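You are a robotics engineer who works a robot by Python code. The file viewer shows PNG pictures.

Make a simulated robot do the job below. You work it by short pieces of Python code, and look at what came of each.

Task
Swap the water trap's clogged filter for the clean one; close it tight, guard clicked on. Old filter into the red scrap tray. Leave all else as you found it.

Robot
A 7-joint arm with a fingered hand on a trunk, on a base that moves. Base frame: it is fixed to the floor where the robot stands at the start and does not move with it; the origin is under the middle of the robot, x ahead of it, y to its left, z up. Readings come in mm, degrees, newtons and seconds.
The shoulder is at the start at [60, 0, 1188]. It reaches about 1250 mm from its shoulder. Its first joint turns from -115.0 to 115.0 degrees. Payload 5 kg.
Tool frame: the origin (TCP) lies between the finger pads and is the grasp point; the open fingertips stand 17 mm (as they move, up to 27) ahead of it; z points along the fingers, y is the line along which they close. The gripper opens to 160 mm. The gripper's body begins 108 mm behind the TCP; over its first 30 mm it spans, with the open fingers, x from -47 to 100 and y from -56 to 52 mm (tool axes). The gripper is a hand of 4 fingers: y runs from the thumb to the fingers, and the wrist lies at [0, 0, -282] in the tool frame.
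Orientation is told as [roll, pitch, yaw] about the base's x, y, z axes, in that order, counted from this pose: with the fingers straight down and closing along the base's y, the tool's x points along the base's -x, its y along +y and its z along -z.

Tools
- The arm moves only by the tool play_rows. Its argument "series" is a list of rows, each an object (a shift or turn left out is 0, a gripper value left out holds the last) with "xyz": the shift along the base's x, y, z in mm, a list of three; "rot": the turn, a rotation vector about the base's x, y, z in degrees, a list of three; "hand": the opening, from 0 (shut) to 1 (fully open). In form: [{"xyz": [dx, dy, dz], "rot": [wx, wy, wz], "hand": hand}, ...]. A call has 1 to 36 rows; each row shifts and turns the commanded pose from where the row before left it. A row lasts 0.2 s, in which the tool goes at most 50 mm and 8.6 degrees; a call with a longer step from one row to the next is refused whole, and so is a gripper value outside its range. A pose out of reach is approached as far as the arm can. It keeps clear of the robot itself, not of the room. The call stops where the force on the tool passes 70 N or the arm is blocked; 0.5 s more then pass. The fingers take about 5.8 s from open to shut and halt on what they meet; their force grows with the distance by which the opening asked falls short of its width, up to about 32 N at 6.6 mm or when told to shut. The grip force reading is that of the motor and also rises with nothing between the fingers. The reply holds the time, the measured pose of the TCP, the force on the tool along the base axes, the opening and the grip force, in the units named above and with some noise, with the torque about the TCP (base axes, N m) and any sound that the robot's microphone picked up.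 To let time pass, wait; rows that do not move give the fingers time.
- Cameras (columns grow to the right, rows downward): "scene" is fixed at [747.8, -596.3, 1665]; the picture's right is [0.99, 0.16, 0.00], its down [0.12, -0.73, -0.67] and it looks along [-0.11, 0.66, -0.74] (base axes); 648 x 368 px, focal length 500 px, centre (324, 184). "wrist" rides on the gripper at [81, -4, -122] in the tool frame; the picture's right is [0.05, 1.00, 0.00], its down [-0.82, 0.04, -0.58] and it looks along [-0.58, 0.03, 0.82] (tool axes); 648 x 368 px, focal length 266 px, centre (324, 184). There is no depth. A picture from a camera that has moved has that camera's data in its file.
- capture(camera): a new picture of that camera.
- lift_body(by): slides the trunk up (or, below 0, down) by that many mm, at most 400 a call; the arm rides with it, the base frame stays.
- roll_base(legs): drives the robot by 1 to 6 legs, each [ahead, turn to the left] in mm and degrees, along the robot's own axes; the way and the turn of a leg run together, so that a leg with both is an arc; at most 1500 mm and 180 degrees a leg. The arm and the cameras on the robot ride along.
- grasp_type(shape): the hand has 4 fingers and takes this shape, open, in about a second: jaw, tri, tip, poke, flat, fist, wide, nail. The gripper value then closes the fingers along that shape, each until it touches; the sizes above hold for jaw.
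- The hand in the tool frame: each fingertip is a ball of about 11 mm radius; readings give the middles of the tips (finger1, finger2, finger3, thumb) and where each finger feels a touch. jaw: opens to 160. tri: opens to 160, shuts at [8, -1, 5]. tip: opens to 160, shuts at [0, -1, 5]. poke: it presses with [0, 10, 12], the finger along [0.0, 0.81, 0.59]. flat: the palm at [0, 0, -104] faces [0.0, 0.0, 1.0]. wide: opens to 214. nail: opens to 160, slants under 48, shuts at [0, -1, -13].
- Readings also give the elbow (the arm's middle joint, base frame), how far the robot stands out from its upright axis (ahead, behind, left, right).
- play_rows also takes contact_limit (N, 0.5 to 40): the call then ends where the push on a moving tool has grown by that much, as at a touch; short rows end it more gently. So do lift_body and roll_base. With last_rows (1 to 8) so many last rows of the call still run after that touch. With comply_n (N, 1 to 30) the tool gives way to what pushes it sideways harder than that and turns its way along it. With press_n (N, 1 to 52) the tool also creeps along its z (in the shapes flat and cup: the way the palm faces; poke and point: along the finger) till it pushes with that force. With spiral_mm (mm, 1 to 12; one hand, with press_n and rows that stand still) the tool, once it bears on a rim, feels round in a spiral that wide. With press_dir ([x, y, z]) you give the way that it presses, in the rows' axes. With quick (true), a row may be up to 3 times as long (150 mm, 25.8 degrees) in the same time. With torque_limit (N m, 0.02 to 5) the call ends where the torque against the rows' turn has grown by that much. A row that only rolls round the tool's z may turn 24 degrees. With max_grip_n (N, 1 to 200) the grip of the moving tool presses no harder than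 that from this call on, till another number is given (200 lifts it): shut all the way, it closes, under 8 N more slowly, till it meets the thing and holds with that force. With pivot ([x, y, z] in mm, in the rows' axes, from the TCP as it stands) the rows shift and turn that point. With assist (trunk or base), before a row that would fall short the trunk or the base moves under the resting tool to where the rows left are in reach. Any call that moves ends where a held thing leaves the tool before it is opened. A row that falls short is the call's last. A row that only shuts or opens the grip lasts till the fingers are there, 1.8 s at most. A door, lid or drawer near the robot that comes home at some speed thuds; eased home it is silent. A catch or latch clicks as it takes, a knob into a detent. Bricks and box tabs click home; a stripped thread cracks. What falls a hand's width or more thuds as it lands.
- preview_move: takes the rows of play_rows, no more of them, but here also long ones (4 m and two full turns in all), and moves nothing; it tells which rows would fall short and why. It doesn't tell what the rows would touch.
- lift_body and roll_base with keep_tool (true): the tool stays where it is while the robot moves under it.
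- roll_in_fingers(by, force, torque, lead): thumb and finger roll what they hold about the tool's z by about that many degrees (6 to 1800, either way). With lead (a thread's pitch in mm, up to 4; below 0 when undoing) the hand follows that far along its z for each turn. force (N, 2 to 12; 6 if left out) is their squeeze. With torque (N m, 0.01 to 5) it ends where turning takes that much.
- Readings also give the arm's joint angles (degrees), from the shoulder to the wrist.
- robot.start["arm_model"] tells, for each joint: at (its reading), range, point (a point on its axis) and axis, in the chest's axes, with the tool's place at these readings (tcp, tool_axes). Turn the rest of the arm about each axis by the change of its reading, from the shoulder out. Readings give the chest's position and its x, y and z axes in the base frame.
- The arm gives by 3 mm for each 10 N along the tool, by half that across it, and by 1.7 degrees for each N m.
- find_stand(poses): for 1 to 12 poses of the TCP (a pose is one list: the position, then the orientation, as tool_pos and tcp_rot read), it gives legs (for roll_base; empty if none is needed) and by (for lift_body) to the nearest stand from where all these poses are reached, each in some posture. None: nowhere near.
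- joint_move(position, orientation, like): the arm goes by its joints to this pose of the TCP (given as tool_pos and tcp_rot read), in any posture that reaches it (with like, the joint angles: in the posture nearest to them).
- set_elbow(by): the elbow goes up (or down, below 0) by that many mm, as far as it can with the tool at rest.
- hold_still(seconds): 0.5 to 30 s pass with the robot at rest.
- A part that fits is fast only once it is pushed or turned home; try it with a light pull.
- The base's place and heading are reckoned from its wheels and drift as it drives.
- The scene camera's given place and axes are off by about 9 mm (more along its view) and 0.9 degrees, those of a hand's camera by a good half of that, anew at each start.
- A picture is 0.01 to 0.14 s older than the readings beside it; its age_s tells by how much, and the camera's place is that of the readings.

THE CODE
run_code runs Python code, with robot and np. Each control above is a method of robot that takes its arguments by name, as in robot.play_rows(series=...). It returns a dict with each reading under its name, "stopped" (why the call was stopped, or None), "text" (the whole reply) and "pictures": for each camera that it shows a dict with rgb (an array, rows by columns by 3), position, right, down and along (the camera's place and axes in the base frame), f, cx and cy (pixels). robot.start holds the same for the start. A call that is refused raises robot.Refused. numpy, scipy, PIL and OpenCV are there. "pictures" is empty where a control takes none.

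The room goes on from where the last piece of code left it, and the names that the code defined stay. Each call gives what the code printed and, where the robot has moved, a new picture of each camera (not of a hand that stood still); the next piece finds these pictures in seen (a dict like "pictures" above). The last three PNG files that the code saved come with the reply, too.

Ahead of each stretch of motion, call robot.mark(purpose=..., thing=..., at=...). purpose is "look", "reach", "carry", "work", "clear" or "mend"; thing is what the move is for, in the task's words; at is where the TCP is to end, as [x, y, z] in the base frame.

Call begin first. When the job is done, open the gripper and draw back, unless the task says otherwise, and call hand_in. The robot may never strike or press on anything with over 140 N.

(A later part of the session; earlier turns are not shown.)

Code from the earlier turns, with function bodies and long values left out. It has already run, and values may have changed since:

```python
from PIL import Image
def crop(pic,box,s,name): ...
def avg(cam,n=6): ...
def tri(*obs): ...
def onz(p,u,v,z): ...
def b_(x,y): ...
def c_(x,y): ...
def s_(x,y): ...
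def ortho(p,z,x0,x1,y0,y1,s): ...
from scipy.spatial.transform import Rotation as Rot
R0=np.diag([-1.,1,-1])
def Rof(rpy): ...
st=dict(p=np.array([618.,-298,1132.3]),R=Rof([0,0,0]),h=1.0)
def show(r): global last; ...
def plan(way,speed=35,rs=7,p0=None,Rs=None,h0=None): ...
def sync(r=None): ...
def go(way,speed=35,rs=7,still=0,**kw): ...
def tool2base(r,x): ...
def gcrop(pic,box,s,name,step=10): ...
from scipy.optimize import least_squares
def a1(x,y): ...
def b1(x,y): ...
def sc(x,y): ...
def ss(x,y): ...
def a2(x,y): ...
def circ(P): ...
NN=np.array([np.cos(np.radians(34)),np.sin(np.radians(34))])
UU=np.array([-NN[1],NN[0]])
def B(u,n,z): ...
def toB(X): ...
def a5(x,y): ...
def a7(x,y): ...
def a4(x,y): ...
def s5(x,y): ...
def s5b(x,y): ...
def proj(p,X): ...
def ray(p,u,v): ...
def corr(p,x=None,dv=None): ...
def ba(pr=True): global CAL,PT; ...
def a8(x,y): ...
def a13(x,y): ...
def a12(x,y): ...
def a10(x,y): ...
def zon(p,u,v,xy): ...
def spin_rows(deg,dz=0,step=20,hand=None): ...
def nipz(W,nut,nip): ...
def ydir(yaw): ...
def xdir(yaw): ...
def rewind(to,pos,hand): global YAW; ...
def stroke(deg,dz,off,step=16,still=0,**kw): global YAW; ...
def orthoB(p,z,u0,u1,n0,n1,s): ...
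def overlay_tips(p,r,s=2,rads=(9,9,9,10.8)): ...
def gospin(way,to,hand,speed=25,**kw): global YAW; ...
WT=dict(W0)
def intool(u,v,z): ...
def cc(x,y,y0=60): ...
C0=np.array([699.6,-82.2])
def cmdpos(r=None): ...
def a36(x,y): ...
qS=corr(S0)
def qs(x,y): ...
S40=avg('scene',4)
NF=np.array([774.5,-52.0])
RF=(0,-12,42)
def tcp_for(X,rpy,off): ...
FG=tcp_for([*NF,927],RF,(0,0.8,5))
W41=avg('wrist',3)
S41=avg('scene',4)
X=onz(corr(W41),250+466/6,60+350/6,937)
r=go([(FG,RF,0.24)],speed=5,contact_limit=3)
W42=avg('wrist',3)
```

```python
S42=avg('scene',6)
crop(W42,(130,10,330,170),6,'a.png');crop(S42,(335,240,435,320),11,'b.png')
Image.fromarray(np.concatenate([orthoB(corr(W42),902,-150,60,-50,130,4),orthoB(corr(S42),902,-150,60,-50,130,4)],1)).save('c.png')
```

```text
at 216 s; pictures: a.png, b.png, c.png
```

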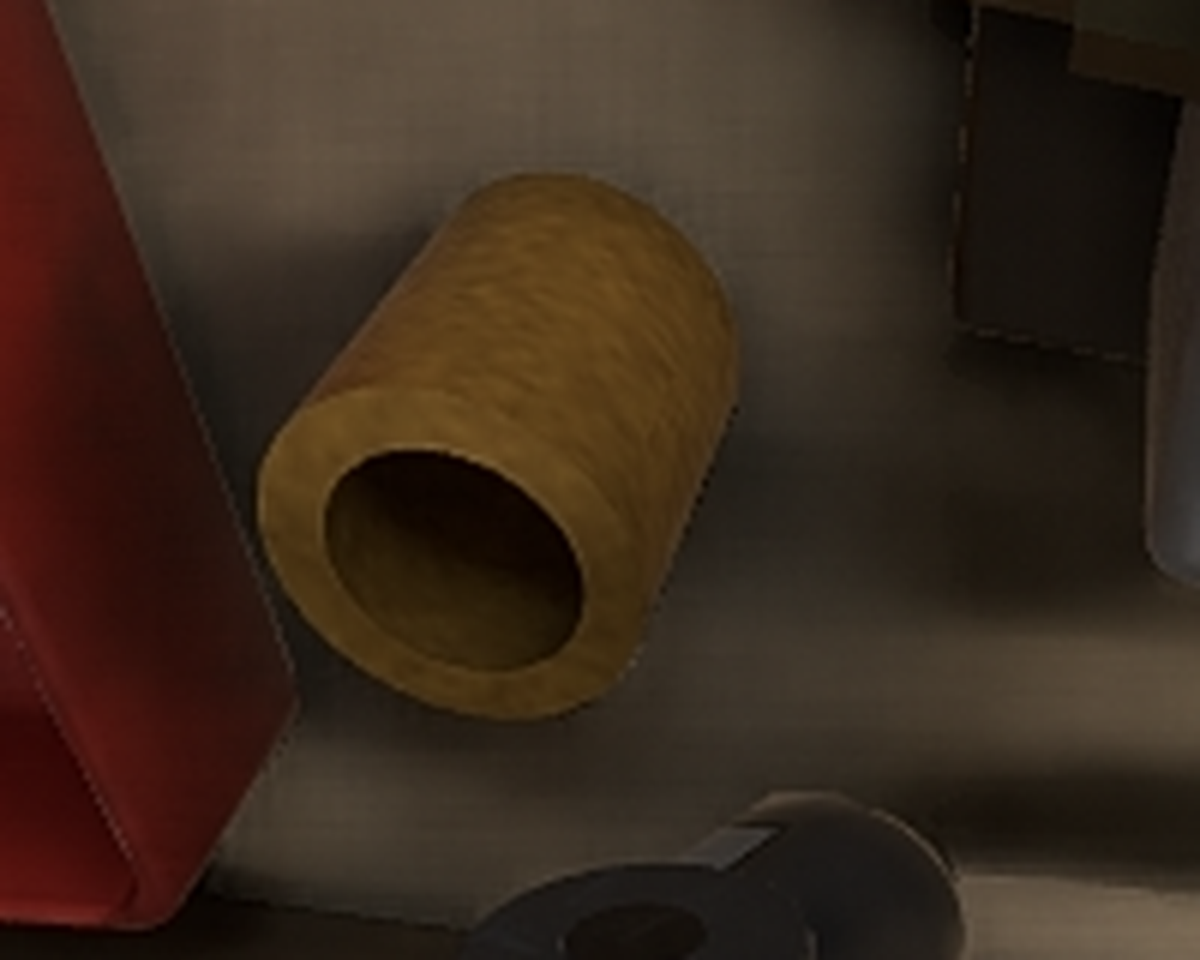

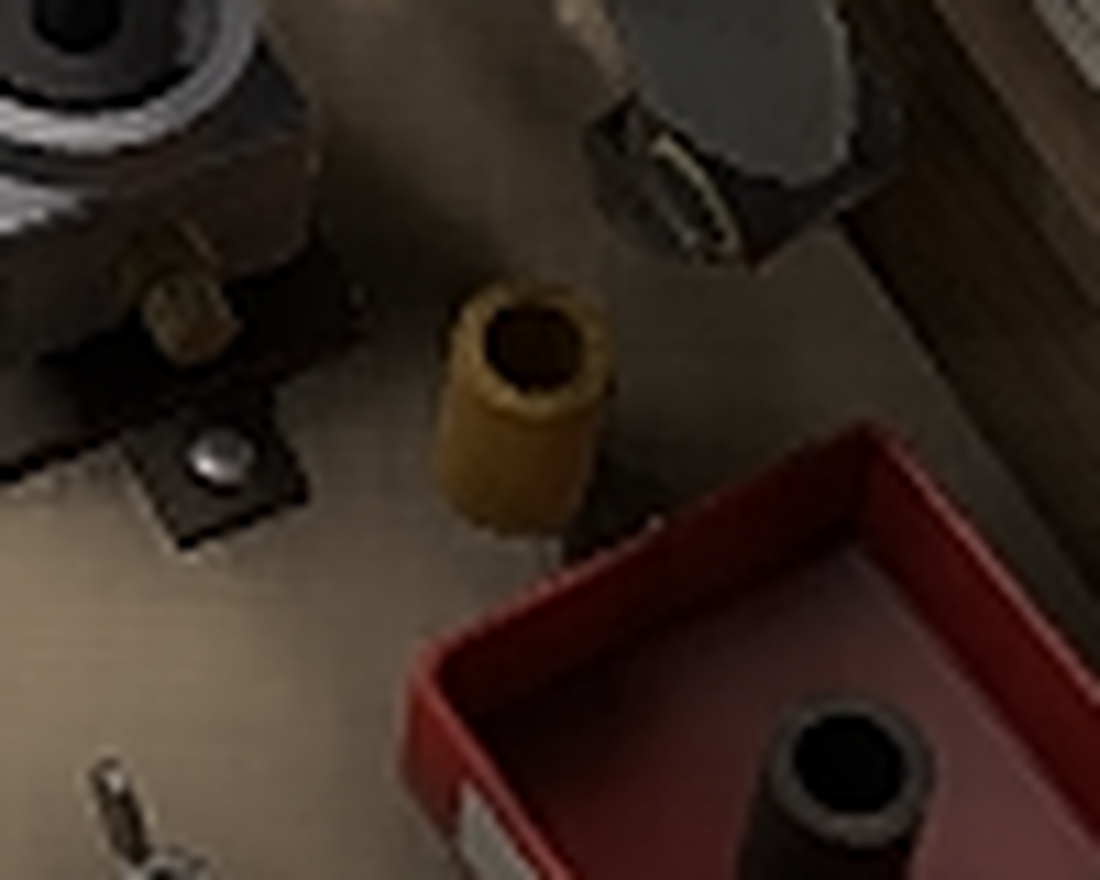

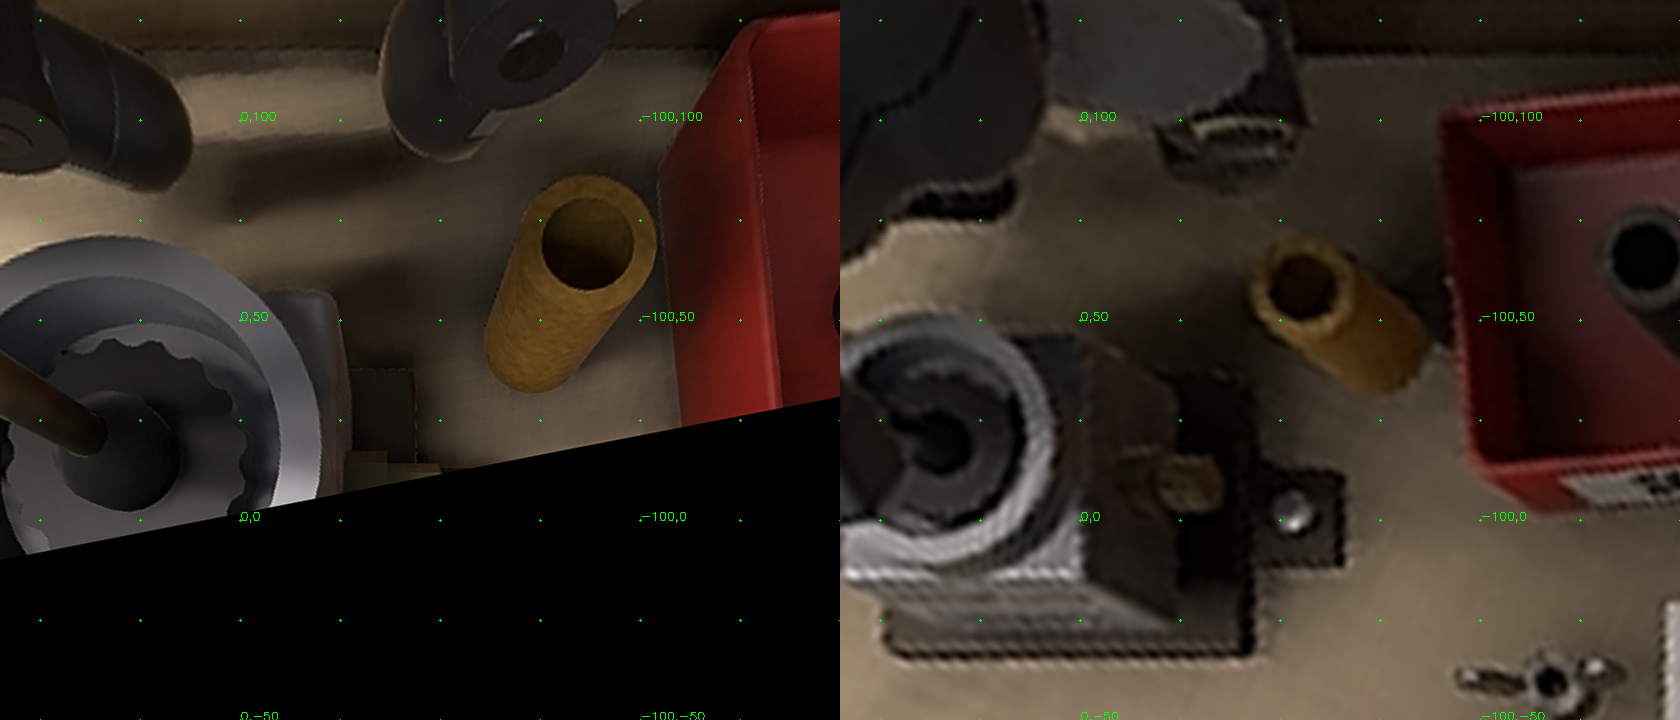

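```python
X=tri((corr(W42),130+453/6,10+565/6),(qS,335+533/11,240+347/11));print(X,toB(X[0]),onz(corr(W42),130+453/6,10+565/6,937.5))
def onx(u,v,x):
    o,d=ray(corr(WT),u,v);return (o+d*(x-o[0])/d[0]).round(1)
print('thumb',onx(235,165,11.5),onx(138,215,14),'f2',onx(427,173,10),onx(495,232,11),'f1',onx(602,132,40),onx(617,178,41))
print('jaw 41.9: f1',onx(443,116,40),onx(542,162,41),'thumb',onx(230,167,11.5),onx(137,215,14))
print('jaw closed: f1',onx(410,108,40),onx(505,152,41),'thumb',onx(257,167,11.5),onx(166,209,14))
print('stud',tri((corr(W42),527,155),(corr(W41),434.5,32),a36(469,518)))
```

```text
(array([ 777.4, -118.6,  937.4]), [0.4, 0.4]) [-73.7  44.1 937.4] [ 777.7 -118.3  937.5]
thumb [ 11.5 -42.7 -15.1] [ 14.  -65.  -53.2] f2 [ 10.   48.9 -13.3] [ 11.   60.7 -53.1] f1 [ 40.  105.2 -26.2] [ 41.   77.8 -61. ]
jaw 41.9: f1 [ 40.   46.1 -16.7] [ 41.   61.5 -53.7] thumb [ 11.5 -44.5 -16.9] [ 14.  -65.3 -53.2]
jaw closed: f1 [40.  34.5 -8.9] [ 41.   53.4 -48.3] thumb [ 11.5 -32.4 -16.1] [ 14.  -57.3 -49.7]
stud (array([ 699. ,  -82.5, 1002.6]), [0.3, 1.0, 1.0])
at 216 s; pictures: none, as the robot has not moved
```

```python
NF=np.array([777.5,-118.5])
def chain(pts,n=5):
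    out=[]
    for a,b in zip(pts[:-1],pts[1:]):
        for t in np.linspace(0,1,n):out.append(np.array(a)*(1-t)+np.array(b)*t)
    return out
def hand_model(shape,op=36,closed=True):
    d=(op-36)/2
    H=chain([(0,-31-d,3.5,11.5),(0,-42-d,-15.5,13),(0,-64-d*.6,-53,16),(0,-35,-110,16)])
    f2=[(0,28.5+d,6.5,10),(0,46+d,-14,11.5),(0,60+d*.6,-53,13),(0,35,-105,14)];H+=chain(f2)
    for s in(30,-30):
        if shape=='tip':
            H+=chain([(s,124,-14,10),(s,105,-28,11.5),(s,78,-61,13),(s,35,-105,16)])
            if closed:H+=chain([(s,107,-2,10),(s,95,-24,11.5),(s,74,-59,13)])
        else:
            H+=chain([(s,)+p[1:] for p in f2])
            if closed:H+=chain([(s,12,4,10),(s,34.5,-9,11.5),(s,53,-48,13)])
    H+=[np.array(x) for x in[(0,0,-140,58),(85,-4,-124,20),(-56,0,-125,16),(-56,0,-145,16),(0,0,-282,78)]]
    return np.array(H,float)
def sbox(P,c,h):
    q=np.abs(P-c)-h;return np.linalg.norm(np.maximum(q,0),axis=-1)+np.minimum(q.max(-1),0)
def scyl(P,c,r,top):
    q=np.stack([np.linalg.norm(P[:,:2]-c,axis=1)-r,P[:,2]-top],1);return np.linalg.norm(np.maximum(q,0),axis=-1)+np.minimum(q.max(-1),0)
XOB={}
def obst(P):
    D={'table':P[:,2]-902,'riser':sbox(P,[0,216,900],[600,100,93]),'poster':np.where(P[:,2]>985,(123+0.23*(P[:,2]-993)-P[:,1])*.975,99),
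    'body':sbox(P,[0,0,900],[29.5,29.5,53]),'collar':scyl(P,[0,0],27.5,964),'stud':scyl(P,[0,0],3,1003),'port':sbox(P,[0,0,934],[49,8,8]),'plate':sbox(P,[0,0,900],[45,35,9]),'lug':sbox(P,[0,0,900],[68,12,8]),
    'old':scyl(P,[-159,50],12.5,941),'white':sbox(P,[-187,-58,900],[28,30,43]),'wing':sbox(P,[-122,-42,900],[22,10,22]),'disc':scyl(P,[168,-44],20.5,915),'bar':sbox(P,[203,42,900],[55,33,13])}
    a=np.radians(5.5);Q=P[:,:2]-[-161,50];Q=np.stack([Q[:,0]*np.cos(a)-Q[:,1]*np.sin(a),Q[:,0]*np.sin(a)+Q[:,1]*np.cos(a)],1)
    w=np.abs(sbox(Q,0,[54.5,43.5]))-2;q=np.stack([w,P[:,2]-933],1);D['tray']=np.linalg.norm(np.maximum(q,0),axis=-1)+np.minimum(q.max(-1),0)
    for k,(c,r_,t) in XOB.items():D[k]=scyl(P,c,r_,t)
    return D
def clear(pos,rpy,H,skip=()):
    Wd=np.array(pos)+H[:,:3]@(Rof(rpy).as_matrix()@R0).T
    P=np.stack([(Wd[:,:2]-C0)@UU,(Wd[:,:2]-C0)@NN,Wd[:,2]],1)
    D={k:float((v-H[:,3]).min()) for k,v in obst(P).items() if k not in skip}
    s=sorted(D,key=D.get);return round(D[s[0]],1),s[0],round(D[s[1]],1),s[1]
XOB={'guard':([237.5,-49],27,978),'bowl':([325,10],23,995),'nut':([101,-19],16,916)}
for shape in('tip','jaw'):
    H=hand_model(shape,35);res=[]
    for yaw in range(-250,120,5):
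        best=max(((clear(tcp_for([*NF,931],(0,p,yaw),(0,0.8,5)),(0,p,yaw),H),p) for p in range(-30,31,6)),key=lambda t:t[0][0])
        res.append((yaw,best,clear(tcp_for([*NF,931],(0,0,yaw),(0,0.8,5)),(0,0,yaw),H)))
    print(shape);[print(x) for x in res if x[1][0][0]>-1]
```

```text
tip
(-250, ((0.1, 'riser', 3.0, 'tray'), -30), (-6.9, 'riser', -1.2, 'poster'))
(-220, ((0.2, 'riser', 4.9, 'stud'), 24), (-6.3, 'riser', -0.6, 'poster'))
(-215, ((4.0, 'riser', 8.3, 'stud'), 24), (-4.5, 'riser', 1.1, 'poster'))
(-210, ((5.6, 'white', 5.6, 'riser'), 18), (-2.3, 'riser', -1.7, 'white'))
(-205, ((0.8, 'wing', 1.6, 'white'), 24), (-5.1, 'white', 0.4, 'riser'))
(-195, ((0.4, 'wing', 0.5, 'white'), 12), (-3.0, 'white', 1.4, 'tray'))
(-190, ((-0.1, 'tray', 2.1, 'white'), 6), (-0.6, 'tray', 0.8, 'white'))
(100, ((-0.2, 'tray', 0.9, 'body'), -24), (-8.4, 'collar', -7.9, 'body'))
(105, ((1.9, 'tray', 2.4, 'riser'), -24), (-5.3, 'riser', -3.7, 'collar'))
(110, ((0.1, 'riser', 3.0, 'tray'), -30), (-6.9, 'riser', -1.2, 'poster'))
jaw
(-205, ((-0.9, 'tray', -0.6, 'lug'), 24), (-10.9, 'tray', -0.4, 'port'))
(-200, ((-0.7, 'tray', -0.6, 'lug'), 24), (-10.5, 'tray', 1.1, 'port'))
(-195, ((-0.5, 'tray', -0.0, 'lug'), 24), (-9.9, 'tray', 2.4, 'port'))
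(-190, ((-0.3, 'tray', 1.5, 'lug'), 24), (-9.1, 'tray', 3.7, 'port'))
(-185, ((-0.7, 'tray', 0.0, 'lug'), 30), (-8.1, 'tray', 4.4, 'poster'))
(-55, ((0.3, 'riser', 1.9, 'tray'), -30), (-11.1, 'tray', -0.7, 'riser'))
(-50, ((0.8, 'riser', 2.5, 'tray'), -30), (-8.9, 'tray', -3.0, 'riser'))
(-45, ((1.8, 'riser', 1.9, 'stud'), -30), (-7.8, 'tray', -4.8, 'riser'))
(-40, ((1.4, 'riser', 2.2, 'tray'), -24), (-6.5, 'tray', -6.2, 'riser'))
(-35, ((2.7, 'riser', 3.7, 'tray'), -24), (-7.0, 'riser', -4.9, 'tray'))
(-30, ((2.9, 'plate', 4.4, 'riser'), -24), (-7.4, 'riser', -3.2, 'tray'))
(-25, ((3.0, 'riser', 3.2, 'tray'), -18), (-7.2, 'riser', -1.4, 'poster'))
(-20, ((3.8, 'plate', 4.0, 'tray'), -18), (-6.6, 'riser', -0.8, 'poster'))
(-15, ((1.5, 'tray', 2.3, 'body'), -18), (-5.4, 'riser', 0.1, 'tray'))
(-10, ((-0.4, 'tray', 0.1, 'body'), -24), (-3.8, 'riser', -2.0, 'tray'))
(105, ((0.0, 'body', 0.9, 'tray'), -30), (-10.3, 'body', -8.6, 'collar'))
at 216 s; pictures: none, as the robot has not moved
```

```python
for shape in('tip','jaw'):
    H=hand_model(shape,34);res=[]
    for yaw in range(-240,125,5):
        best=max(((clear(tcp_for([*NF,931],(ro,p,yaw),(0,0.8,5)),(ro,p,yaw),H),ro,p) for p in range(-54,55,6) for ro in(-3,0,3.5,7,10)),key=lambda t:t[0][0])
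        res.append((yaw,best))
    print(shape);[print(x) for x in res if x[1][0][0]>0]
H=hand_model('tip',34,False)
for yaw in range(-40,125,10):
    print(yaw,max(((clear(tcp_for([*NF,931],(ro,p,yaw),(0,0.8,5)),(ro,p,yaw),H),ro,p) for p in range(-54,55,6) for ro in(-3,0,3.5,7)),key=lambda t:t[0][0]))
```

```text
tip
(-225, ((0.5, 'riser', 2.3, 'stud'), -3, 24))
(-220, ((3.9, 'riser', 7.2, 'stud'), -3, 24))
(-215, ((6.9, 'stud', 7.6, 'riser'), -3, 24))
(-210, ((5.6, 'white', 5.9, 'riser'), 0, 18))
(-205, ((5.5, 'riser', 8.6, 'stud'), 7, 24))
(-200, ((7.4, 'riser', 7.7, 'stud'), 10, 24))
(-195, ((6.4, 'tray', 9.7, 'riser'), 10, 18))
(-190, ((4.5, 'tray', 13.8, 'table'), 10, 18))
(-185, ((3.0, 'tray', 3.7, 'stud'), 10, 24))
(-180, ((1.4, 'tray', 3.5, 'stud'), 10, 24))
(105, ((2.8, 'tray', 3.3, 'body'), -3, -24))
(110, ((3.7, 'tray', 3.9, 'riser'), -3, -30))
(115, ((0.2, 'wing', 1.0, 'riser'), -3, -36))
jaw
(-200, ((1.0, 'port', 1.9, 'tray'), 7, 24))
(-195, ((2.6, 'port', 3.2, 'tray'), 10, 24))
(-190, ((3.3, 'tray', 4.1, 'lug'), 10, 24))
(-185, ((3.0, 'tray', 3.7, 'stud'), 10, 24))
(-180, ((1.4, 'tray', 3.5, 'stud'), 10, 24))
(-60, ((1.8, 'tray', 2.0, 'port'), 7, -24))
(-55, ((3.4, 'stud', 3.5, 'tray'), 3.5, -30))
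(-50, ((3.5, 'stud', 3.8, 'tray'), 10, -24))
(-45, ((3.7, 'stud', 4.2, 'tray'), 10, -24))
(-40, ((4.4, 'stud', 4.8, 'tray'), 10, -24))
(-35, ((5.5, 'plate', 5.5, 'tray'), 10, -24))
(-30, ((4.1, 'plate', 6.5, 'tray'), 10, -24))
(-25, ((4.3, 'tray', 5.4, 'plate'), 7, -18))
(-20, ((3.8, 'plate', 4.2, 'tray'), 0, -18))
(-15, ((2.5, 'tray', 2.8, 'body'), -3, -18))
(-10, ((0.3, 'plate', 0.6, 'tray'), -3, -24))
(105, ((0.2, 'body', 1.0, 'tray'), 0, -30))
-40 ((-38.1, 'riser', -22.7, 'poster'), 7, 0)
-30 ((-26.8, 'riser', -21.0, 'stud'), 7, -42)
-20 ((-26.8, 'riser', -15.1, 'stud'), 7, -42)
-10 ((-16.4, 'collar', -14.6, 'riser'), 7, -54)
0 ((-7.1, 'collar', -6.6, 'tray'), 7, -42)
10 ((-8.7, 'stud', -7.1, 'tray'), 0, -24)
20 ((-9.0, 'tray', -3.8, 'body'), -3, -12)
30 ((-10.2, 'tray', -6.3, 'body'), -3, -6)
40 ((-10.4, 'collar', -10.3, 'tray'), -3, 0)
50 ((-10.7, 'tray', -10.6, 'stud'), 0, 12)
60 ((-9.0, 'tray', -8.8, 'collar'), -3, 0)
70 ((-7.2, 'collar', -7.0, 'tray'), 0, 6)
80 ((-6.9, 'port', -6.5, 'tray'), 0, -24)
90 ((-3.3, 'port', -3.3, 'tray'), 3.5, -12)
100 ((1.0, 'tray', 1.4, 'port'), 0, -18)
110 ((3.7, 'tray', 3.9, 'riser'), -3, -30)
120 ((-2.0, 'riser', 0.6, 'wing'), -3, -48)
at 216 s; pictures: none, as the robot has not moved
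```

```python
H=hand_model('jaw',34)
best=sorted(((clear(tcp_for([*NF,931],(ro,p,yaw),(0,2,5)),(ro,p,yaw),H),ro,p,yaw) for yaw in range(-40,-14,2) for p in range(-28,-11,2) for ro in(4,6,7)),key=lambda t:-t[0][0])[:12]
[print(b) for b in best]
RF=(6,-20,-26);FG2=tcp_for([*NF,931],RF,(0,2,5));print(FG2,clear(FG2,RF,H))
def pathcheck(rows,shape,op0,op1,p0,Rs,rate=5.4,skip=()):
    p=np.array(p0,float);R=Rs;out=[]
    for i,q in enumerate(rows):
        p=p+q.get('xyz',[0,0,0]);R=Rot.from_rotvec(q.get('rot',[0,0,0]),degrees=True)*R
        op=max(op1,op0-rate*(i+1));out.append((toB(p).tolist(),round(op),clear(p,R.as_euler('xyz',degrees=True),hand_model(shape,op,False),skip)))
    for o in out:print(o)
XOB['new']=(toB([*NF,0])[:2],12.5,938)
P1=B(-20,74,1005)
way=[(B(-50,48,1025),(3,-16,15),0.215),(FG2+[0,0,60],RF,0.215)]
rows,_=plan(way,speed=6,rs=3.4,p0=P1,Rs=Rof((0,-12,42)))
pathcheck(rows,'jaw',160,34,P1,Rof((0,-12,42)))
for dz in(50,40,30,20,10,0):print(dz,clear(FG2+[0,0,dz],RF,H,('new',)))
```

```text
((4.5, 'tray', 4.7, 'plate'), 7, -24, -36)
((4.3, 'tray', 4.7, 'plate'), 6, -24, -36)
((4.2, 'tray', 5.3, 'stud'), 7, -24, -38)
((4.2, 'plate', 4.4, 'tray'), 7, -20, -26)
((4.1, 'plate', 4.8, 'tray'), 7, -24, -34)
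((4.1, 'tray', 4.4, 'plate'), 7, -22, -32)
((4.1, 'plate', 4.3, 'tray'), 6, -20, -26)
((4.0, 'tray', 5.3, 'plate'), 6, -24, -38)
((4.0, 'tray', 4.5, 'plate'), 4, -24, -36)
((4.0, 'plate', 4.6, 'tray'), 6, -24, -34)
((4.0, 'tray', 4.3, 'plate'), 6, -22, -32)
((4.0, 'plate', 4.5, 'tray'), 7, -22, -30)
[ 774.93460622 -120.04328069  935.47627518] (4.1, 'plate', 4.3, 'tray')
([-21.9, 72.4, 1006.3], 155, (16.5, 'riser', 22.1, 'poster'))
([-25.6, 69.1, 1008.8], 149, (16.7, 'riser', 20.8, 'poster'))
([-29.4, 65.8, 1011.3], 144, (17.6, 'riser', 19.9, 'poster'))
([-33.2, 62.6, 1013.8], 138, (19.3, 'riser', 19.5, 'poster'))
([-36.9, 59.3, 1016.3], 133, (19.4, 'poster', 21.4, 'riser'))
([-40.7, 56.1, 1018.8], 128, (19.8, 'poster', 24.0, 'riser'))
([-44.5, 52.8, 1021.3], 122, (20.6, 'poster', 26.9, 'riser'))
([-48.2, 49.5, 1023.8], 117, (21.9, 'poster', 30.0, 'riser'))
([-51.0, 47.7, 1023.7], 111, (21.5, 'poster', 30.0, 'riser'))
([-53.0, 47.1, 1021.2], 106, (19.8, 'poster', 27.5, 'riser'))
([-54.9, 46.6, 1018.8], 101, (18.6, 'poster', 25.1, 'riser'))
([-56.9, 46.0, 1016.3], 95, (17.7, 'poster', 23.0, 'riser'))
([-58.9, 45.5, 1013.9], 90, (16.9, 'poster', 21.1, 'riser'))
([-60.8, 44.9, 1011.4], 84, (16.2, 'poster', 19.4, 'riser'))
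([-62.8, 44.4, 1009.0], 79, (15.9, 'poster', 18.1, 'riser'))
([-64.7, 43.8, 1006.5], 74, (16.1, 'poster', 17.3, 'riser'))
([-66.7, 43.2, 1004.1], 68, (16.6, 'poster', 16.9, 'riser'))
([-68.6, 42.7, 1001.6], 63, (17.2, 'riser', 17.6, 'poster'))
([-70.6, 42.1, 999.2], 57, (18.2, 'riser', 18.9, 'poster'))
([-72.5, 41.6, 996.7], 52, (19.9, 'riser', 20.6, 'poster'))
([-73.5, 41.3, 995.5], 47, (21.5, 'riser', 22.7, 'poster'))
50 (15.8, 'body', 21.2, 'riser')
40 (9.3, 'body', 16.7, 'riser')
30 (6.4, 'body', 14.8, 'riser')
20 (6.1, 'body', 12.1, 'tray')
10 (6.1, 'body', 6.8, 'tray')
0 (4.1, 'plate', 4.3, 'tray')
at 216 s; pictures: none, as the robot has not moved
```

```python
robot.mark(purpose="mend",thing="clean filter",at=FG2.tolist())
r=go([(B(-17.6,78,975),None,0.24),(P1,None,0.24)],speed=22)
r=robot.grasp_type(shape='jaw');show(r);st['h']=1
r=go(way,speed=6,rs=3.4);YAW=-26
W43=avg('wrist',3);S43=avg('scene',4);r43=r
crop(W43,(230,30,430,210),5,'a.png');crop(S43,(280,130,470,368),4,'c.png')
print(proj(corr(W43),[*NF,937.5]))
```

```text
clock: 217.7
tool_pos: [773.3, -56.5, 1006.4]
tcp_rot: [0.0, -12.2, 42.2]
contact_force: [-0.2, 0.1, 0.0]
torque: [0.03, 0.0, 0.0]
opening: 38.7
gripper_force: 0.0
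shape: tip
fingertips: [[29.5, 120.4, -10.7], [-0.6, 29.8, 7.0], [-30.1, 118.8, -10.1], [-0.3, -32.3, 3.1]]
joint angles: [40.4, 43.1, 45.5, 100.3, -31.0, 41.9, -115.6]
joints allow a turn about the tool's z of: [360.0, -80.0]
clock: 218.6
tool_pos: [773.5, -56.5, 1006.3]
tcp_rot: [0.0, -12.2, 42.2]
contact_force: [0.0, 0.4, -0.6]
torque: [-0.01, 0.02, 0.03]
opening: 159.6
gripper_force: 0.0
shape: jaw
fingertips: [[29.3, 91.4, 6.1], [0.1, 85.7, 7.6], [-29.5, 91.6, 5.8], [0.8, -87.6, 6.7]]
joint angles: [40.4, 43.1, 45.5, 100.3, -31.0, 41.8, -115.6]
clock: 223.4
tool_pos: [774.5, -118.9, 993.5]
tcp_rot: [6.1, -20.2, -26.0]
contact_force: [-0.3, -0.5, -0.2]
torque: [-0.03, -0.03, -0.01]
opening: 35.6
gripper_force: 0.1
shape: jaw
fingertips: [[30.2, 26.9, 5.5], [-0.3, 28.2, 6.1], [-30.5, 27.4, 5.9], [-0.3, -31.1, 4.1]]
joint angles: [21.3, 32.7, 14.8, 109.2, -23.1, 19.2, -54.8]
joints allow a turn about the tool's z of: [300.0, -150.0]
[319.60524366 106.15632597]
at 223 s; pictures: scene, wrist, a.png, c.png
```

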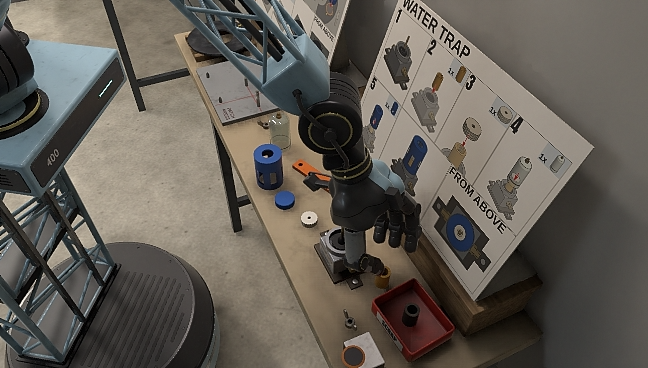

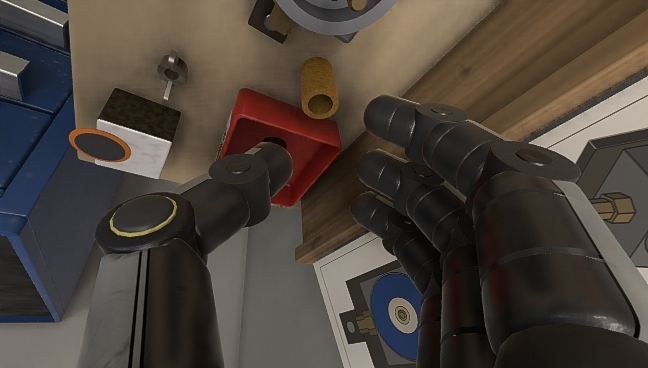

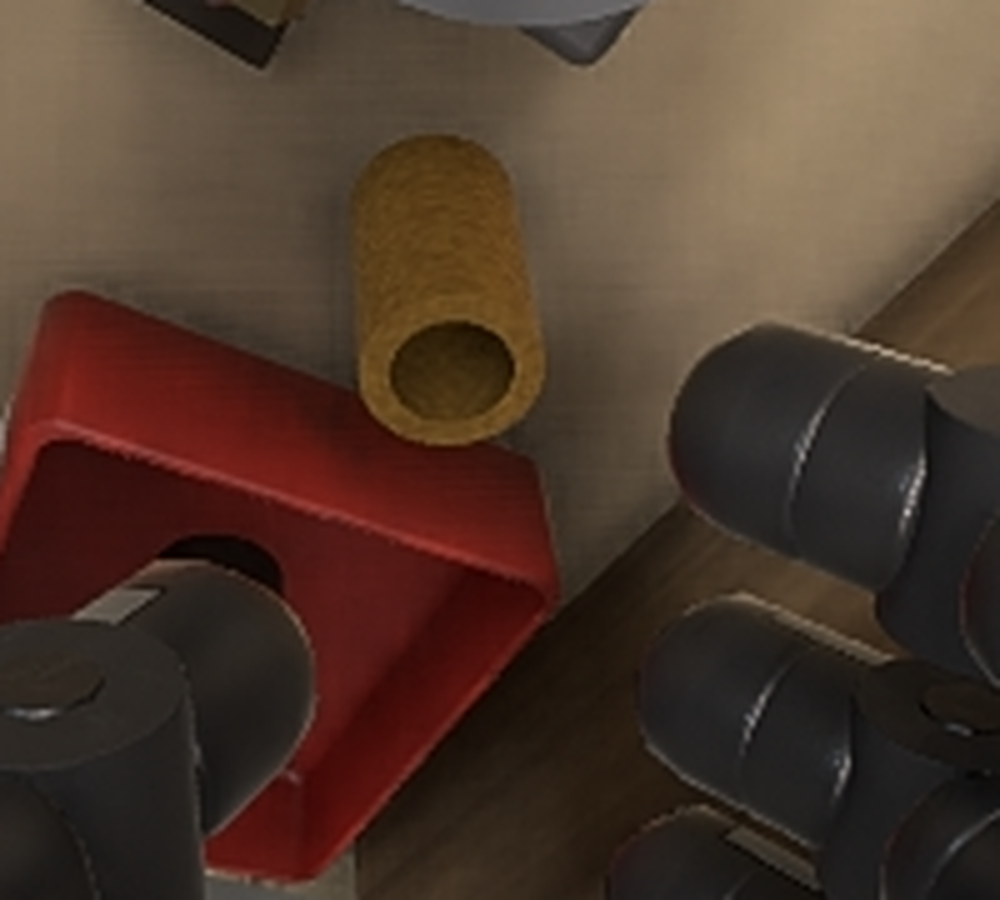

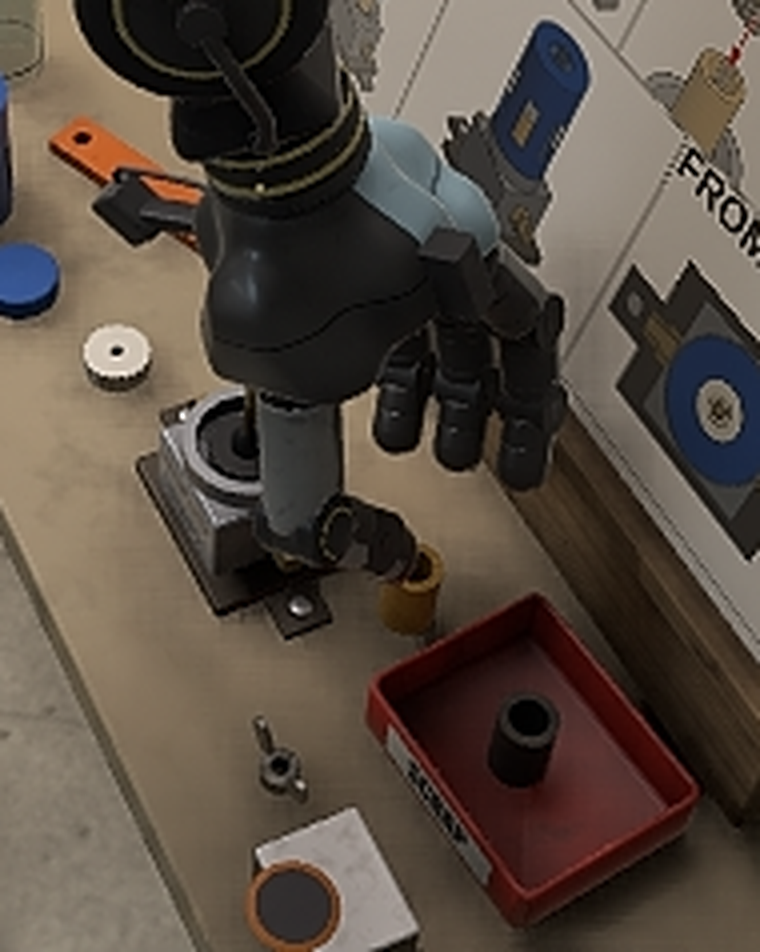

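```python
FG2=tcp_for([777.1,-118.2,931],RF,(0,1.2,5))
robot.mark(purpose="reach",thing="clean filter",at=FG2.tolist())
r=go([(FG2,RF,0.215)],speed=5,contact_limit=2.5)
W44=avg('wrist',3);S44=avg('scene',3);r44=r
crop(W44,(250,80,410,230),6,'a.png');crop(S44,(320,200,470,368),5,'c.png')
print(proj(corr(W44),[*NF,937.5]),FG2)
```

```text
clock: 226.3
tool_pos: [773.4, -119.6, 936.7]
tcp_rot: [6.0, -20.2, -25.9]
contact_force: [-0.6, -1.0, 0.1]
torque: [0.01, -0.01, -0.02]
opening: 35.6
gripper_force: 0.1
shape: jaw
fingertips: [[30.2, 26.9, 5.5], [-0.3, 28.2, 6.1], [-30.5, 27.4, 5.9], [-0.3, -31.1, 4.1]]
joint angles: [17.7, 37.3, 10.4, 109.9, -25.3, 13.3, -52.2]
joints allow a turn about the tool's z of: [310.0, -160.0]
[327.52958785 176.17322916] [ 774.85767587 -119.01564669  935.55485488]
at 226 s; pictures: scene, wrist, a.png, c.png
```

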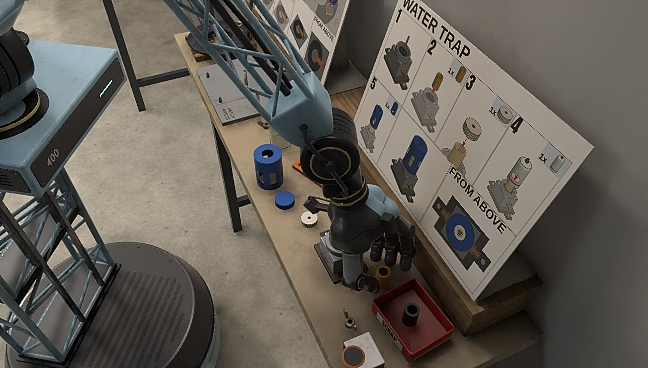

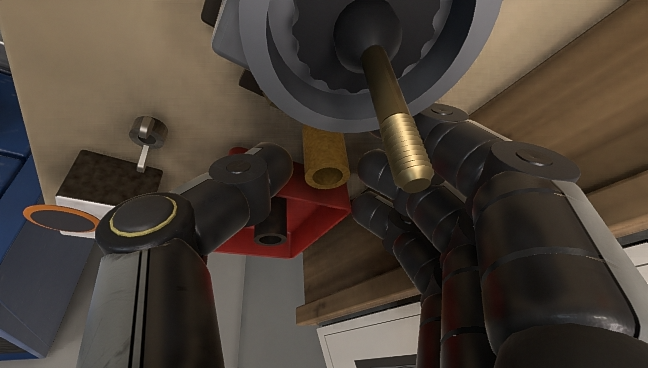

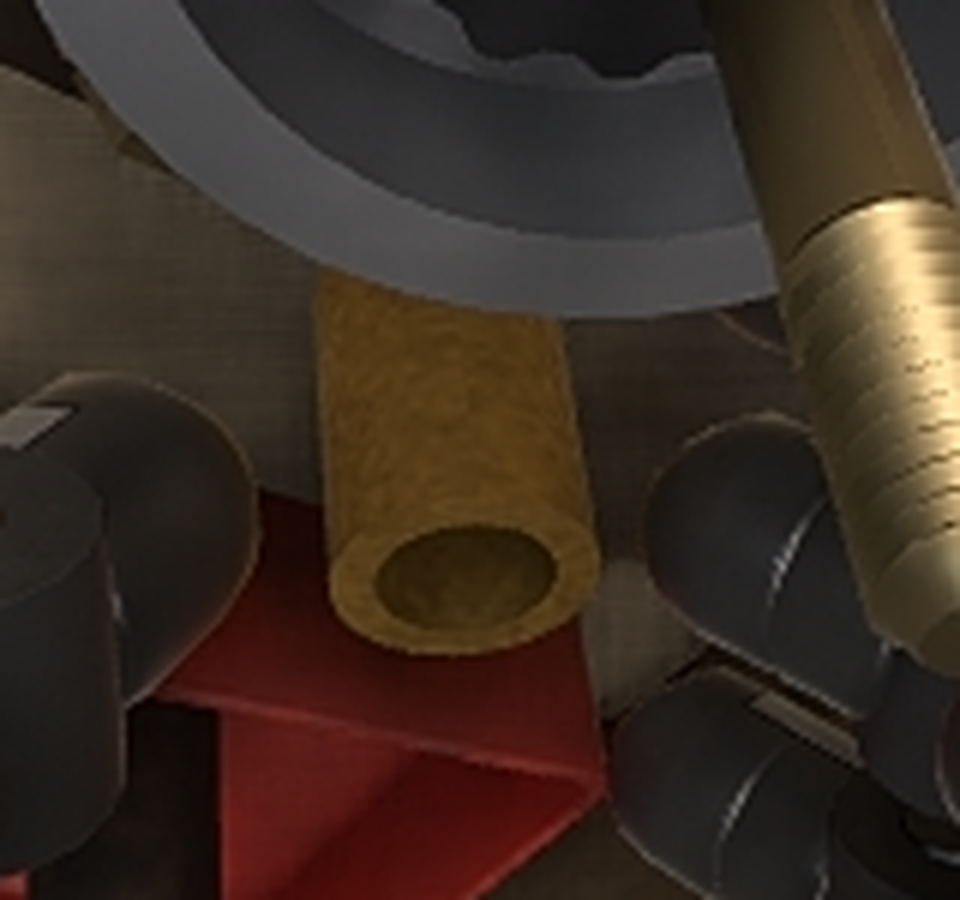

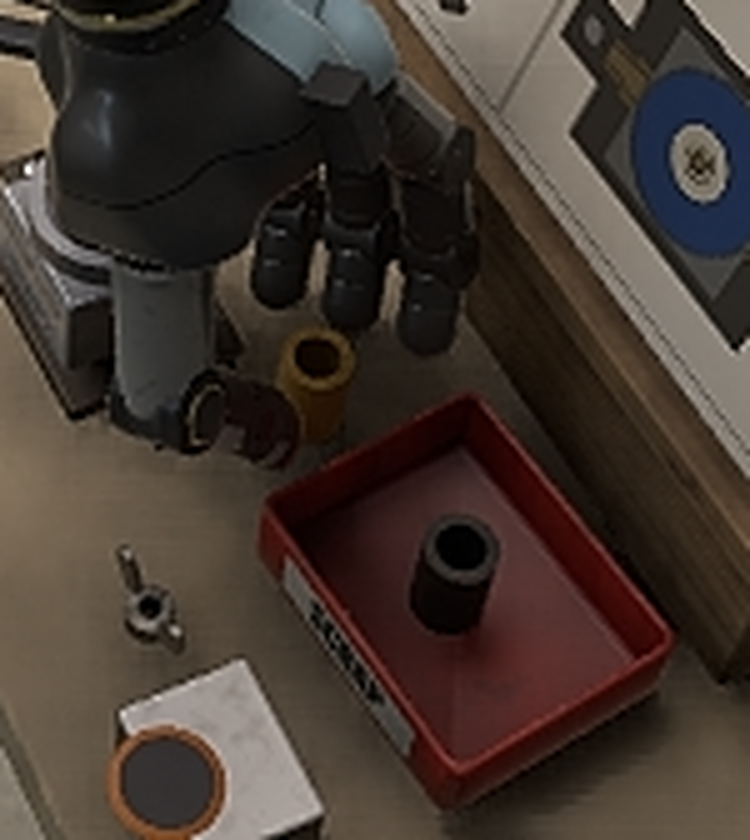

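```python
d=np.array([0.9,-0.4,-1.2])
r=robot.play_rows(series=[dict(xyz=d.tolist()),dict(hand=0.03)],max_grip_n=12);show(r);st['h']=0.03;st['p']=st['p']+d
W45=avg('wrist',3);r45=r
crop(W45,(250,80,410,230),6,'a.png')
assert r['gripper_force']>6
robot.mark(purpose="carry",thing="clean filter",at=B(0,0,990).tolist())
r=go([(st['p']+[0,0,25],None,0.03,8),(st['p']+[0,0,75],None,0.03,18)])
W46=avg('wrist',3);S46=avg('scene',3);r46=r
crop(W46,(250,80,410,230),6,'b.png');crop(S46,(320,180,470,348),5,'c.png')
```

```text
clock: 227.9
tool_pos: [775.4, -120.3, 934.6]
tcp_rot: [6.0, -20.2, -25.9]
contact_force: [-0.5, -0.2, -0.2]
torque: [-0.01, 0.0, -0.01]
opening: 14.7
gripper_force: 12.0
shape: jaw
fingertips: [[29.7, 11.2, 4.5], [-0.1, 22.9, 7.7], [-30.4, 9.9, 4.1], [-0.5, -19.2, 2.8]]
touch: [-, [0.6, 15.8, 5.9], -, [-0.4, -8.9, 5.4]]
joint angles: [17.8, 37.5, 10.4, 109.8, -25.3, 13.2, -52.2]
joints allow a turn about the tool's z of: [310.0, -160.0]
clock: 229.8
tool_pos: [776.5, -118.7, 1011.3]
tcp_rot: [6.1, -20.2, -26.0]
contact_force: [-0.5, -0.4, -0.5]
torque: [0.04, 0.03, 0.02]
opening: 14.5
gripper_force: 12.3
shape: jaw
fingertips: [[29.7, 11.2, 4.5], [-0.1, 22.9, 7.7], [-30.4, 9.9, 4.1], [-0.5, -19.2, 2.8]]
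touch: [-, [0.0, 14.6, 6.4], -, [-0.1, -9.0, 5.5]]
joint angles: [22.2, 31.6, 16.1, 108.5, -22.6, 21.1, -55.5]
joints allow a turn about the tool's z of: [300.0, -150.0]
at 230 s; pictures: scene, wrist, a.png, b.png, c.png
```

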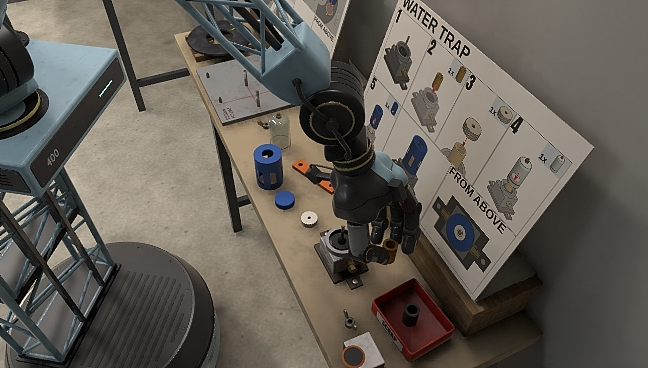

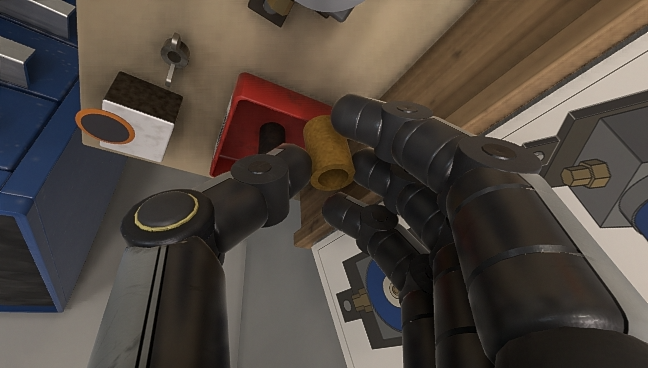

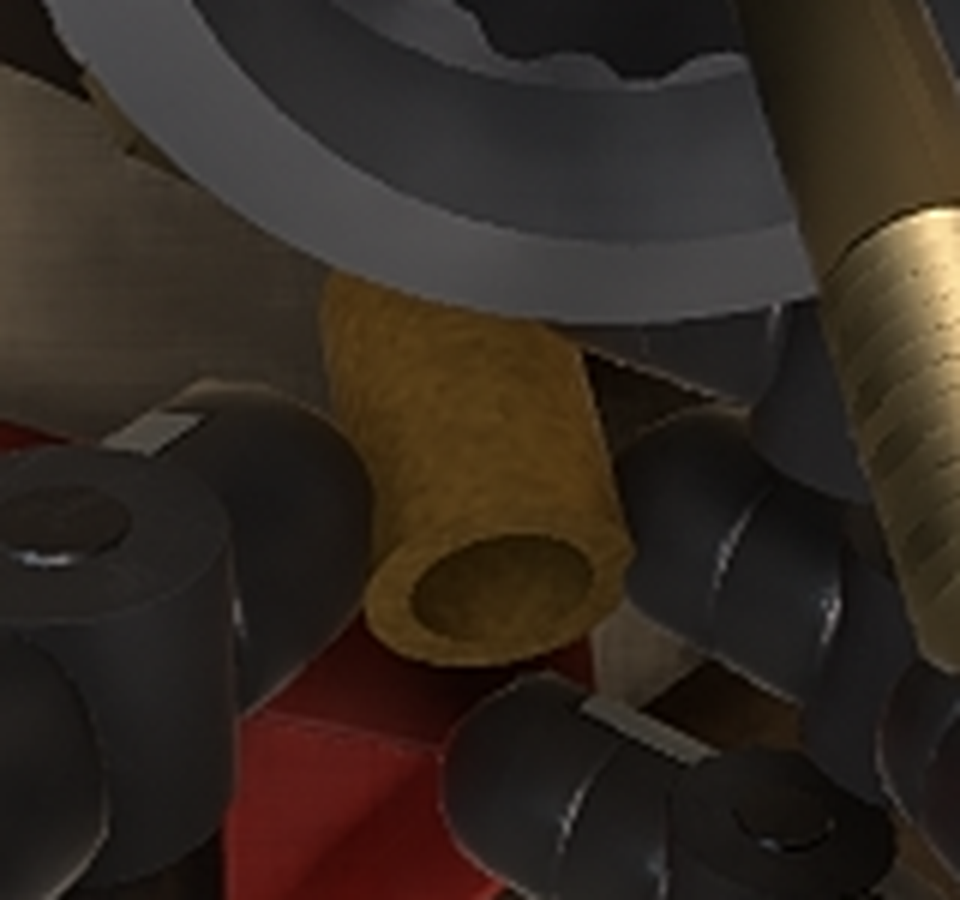

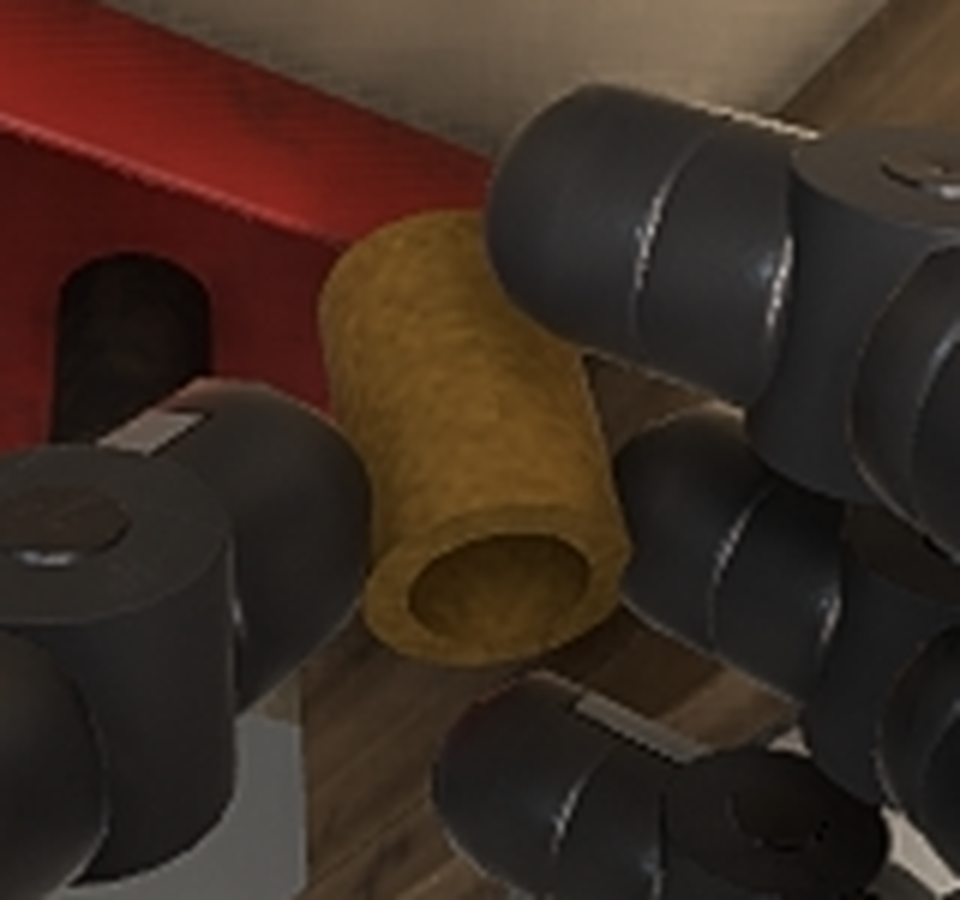

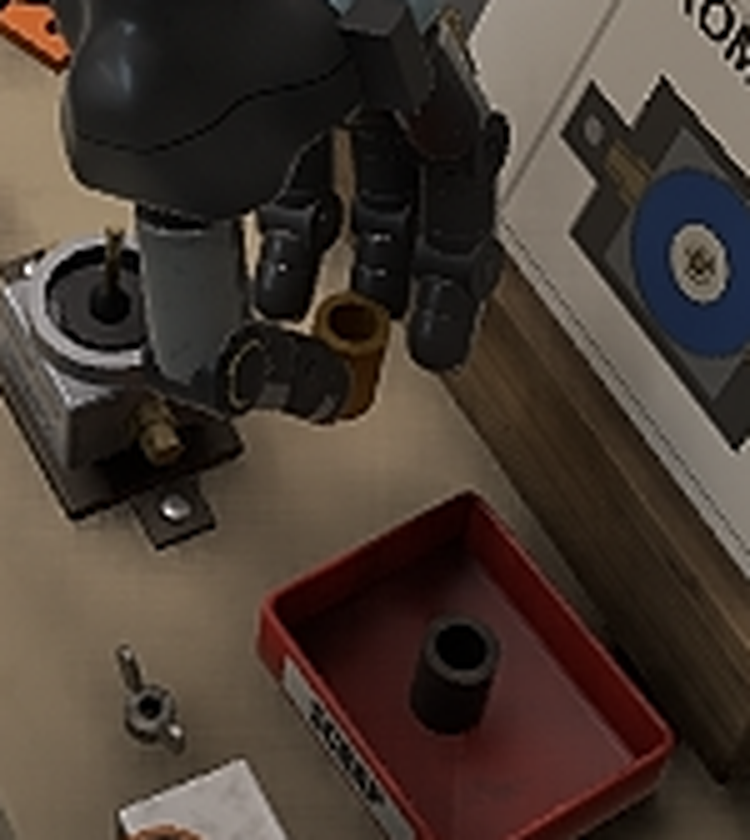

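```python
from scipy.ndimage import map_coordinates,gaussian_filter
def frame(ax):
    ax=ax/np.linalg.norm(ax);a=np.cross([0,1.,0],ax);a/=np.linalg.norm(a);return a,np.cross(ax,a),ax
def circle_px(q,c,ax,rad,n=360):
    a,b,ax=frame(ax);t=np.linspace(0,2*np.pi,n,endpoint=False)[:,None]
    return proj(q,c+rad*(a*np.cos(t)+b*np.sin(t)))
def sides_px(q,c,ax,rad,L,n=120):
    a,b,ax=frame(ax);v=q['position']-c;v=v-ax*(v@ax);D=np.linalg.norm(v);v/=D;w=np.cross(ax,v);cs=rad/D;sn=np.sqrt(1-cs*cs)
    t=np.linspace(0,L,n)[:,None]
    return [proj(q,c+rad*(v*cs+s*w*sn)+ax*t) for s in(1,-1)]
def dpoly(P,C):
    A=C[:-1];Dv=C[1:]-A;t=np.clip(((P[:,None]-A)*Dv).sum(-1)/(Dv*Dv).sum(-1),0,1)
    E=P[:,None]-A-t[...,None]*Dv;d=np.linalg.norm(E,axis=-1);i=d.argmin(1);k=np.arange(len(P))
    return d[k,i]*np.sign(Dv[i,0]*E[k,i,1]-Dv[i,1]*E[k,i,0])
def fitcyl(q,circs,sides,R,L,c0,ax0,prior=None):
    """circs: list of (offset along axis, radius, points)"""
    def f(x):
        c=x[:3];ax=np.array([x[3],x[4],1.]);ax/=np.linalg.norm(ax);res=[]
        for off,rad,P in circs:
            C=circle_px(q,c+ax*off,ax,rad);res.append(dpoly(np.array(P),np.r_[C,C[:1]]))
        if len(sides):
            S=sides_px(q,c,ax,R,L);d=np.stack([dpoly(np.array(sides),s) for s in S]);res.append(d[np.abs(d).argmin(0),np.arange(d.shape[1])])
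        if prior: res.append(np.atleast_1d(prior(c,ax)))
        return np.concatenate(res)
    s=least_squares(f,np.r_[c0,ax0[0]/ax0[2],ax0[1]/ax0[2]],loss='soft_l1',f_scale=0.4)
    ax=np.array([s.x[3],s.x[4],1.]);ax/=np.linalg.norm(ax)
    return s.x[:3],ax,np.sqrt(np.mean(s.fun**2))
qT=corr(WT)
px=lambda P:[(250+x/6,80+y/6) for x,y in P]
T=Rof(RF).as_matrix()@R0;ax0=T.T@[0,0,-1];print('vertical in tool',ax0)
for Rr,rb in((12.5,8.5),(12,8),(12.25,8.25)):
    a=fitcyl(qT,[(0,rb,px([(374,582),(400,544),(465,523),(530,537),(558,572),(530,612),(465,630),(400,617)])),(0,Rr,px([(329,590),(360,630),(460,656),(560,626),(601,570)]))],px([(316,310),(321,420),(326,520),(566,335),(580,430),(594,520)]),Rr,35.5,[0,1,-1],ax0)
    b=fitcyl(qT,[(0,rb,px([(408,598),(432,560),(500,534),(560,542),(590,578),(565,620),(500,644),(435,636)])),(0,Rr,px([(364,608),(395,648),(490,665),(570,645),(615,605)])),(35.5,Rr,px([(320,310),(335,262),(380,226),(440,210),(475,211)]))],px([(326,360),(333,395),(586,365),(598,410),(606,445)]),Rr,35.5,[0,1,-1],ax0)
    print(Rr,a,b,'tilt',np.degrees(np.arccos(a[1]@ax0)),np.degrees(np.arccos(b[1]@ax0)))
print('expected top',(Rof(r44['tcp_rot']).as_matrix()@R0).T@(np.r_[NF,937.5]-r44['tool_pos']))
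```

```text
vertical in tool [ 0.34202014 -0.09822463  0.93454489]
12.5 (array([-3.36071886,  1.54741788,  0.08167495]), array([ 0.34807187, -0.08626136,  0.93349073]), np.float64(0.19522147924047106)) (array([-2.21314973,  4.4852566 , -3.18509042]), array([ 0.35868323, -0.15701483,  0.92015905]), np.float64(0.34902857923888336)) tilt 0.7705315474065239 3.5974238175501543
12 (array([ 0.16773318,  1.24789992, -5.07859682]), array([ 0.33849674, -0.08493169,  0.93712676]), np.float64(0.17389476778350574)) (array([ 0.39320774,  4.18889674, -6.94126868]), array([ 0.32942134, -0.15419424,  0.93150723]), np.float64(0.3121008466413983)) tilt 0.8017024605492205 3.2921213263975986
12.25 (array([-1.59436222,  1.39949409, -2.50107376]), array([ 0.34328966, -0.08566713,  0.93531457]), np.float64(0.17616991016340852)) (array([-0.93089203,  4.34713782, -5.03233106]), array([ 0.34433756, -0.1558178 ,  0.92582528]), np.float64(0.3053127447511294)) tilt 0.7245074092410263 3.340564551834614
expected top [-3.28664725  2.72787168  0.64549665]
at 230 s; pictures: none, as the robot has not moved
```

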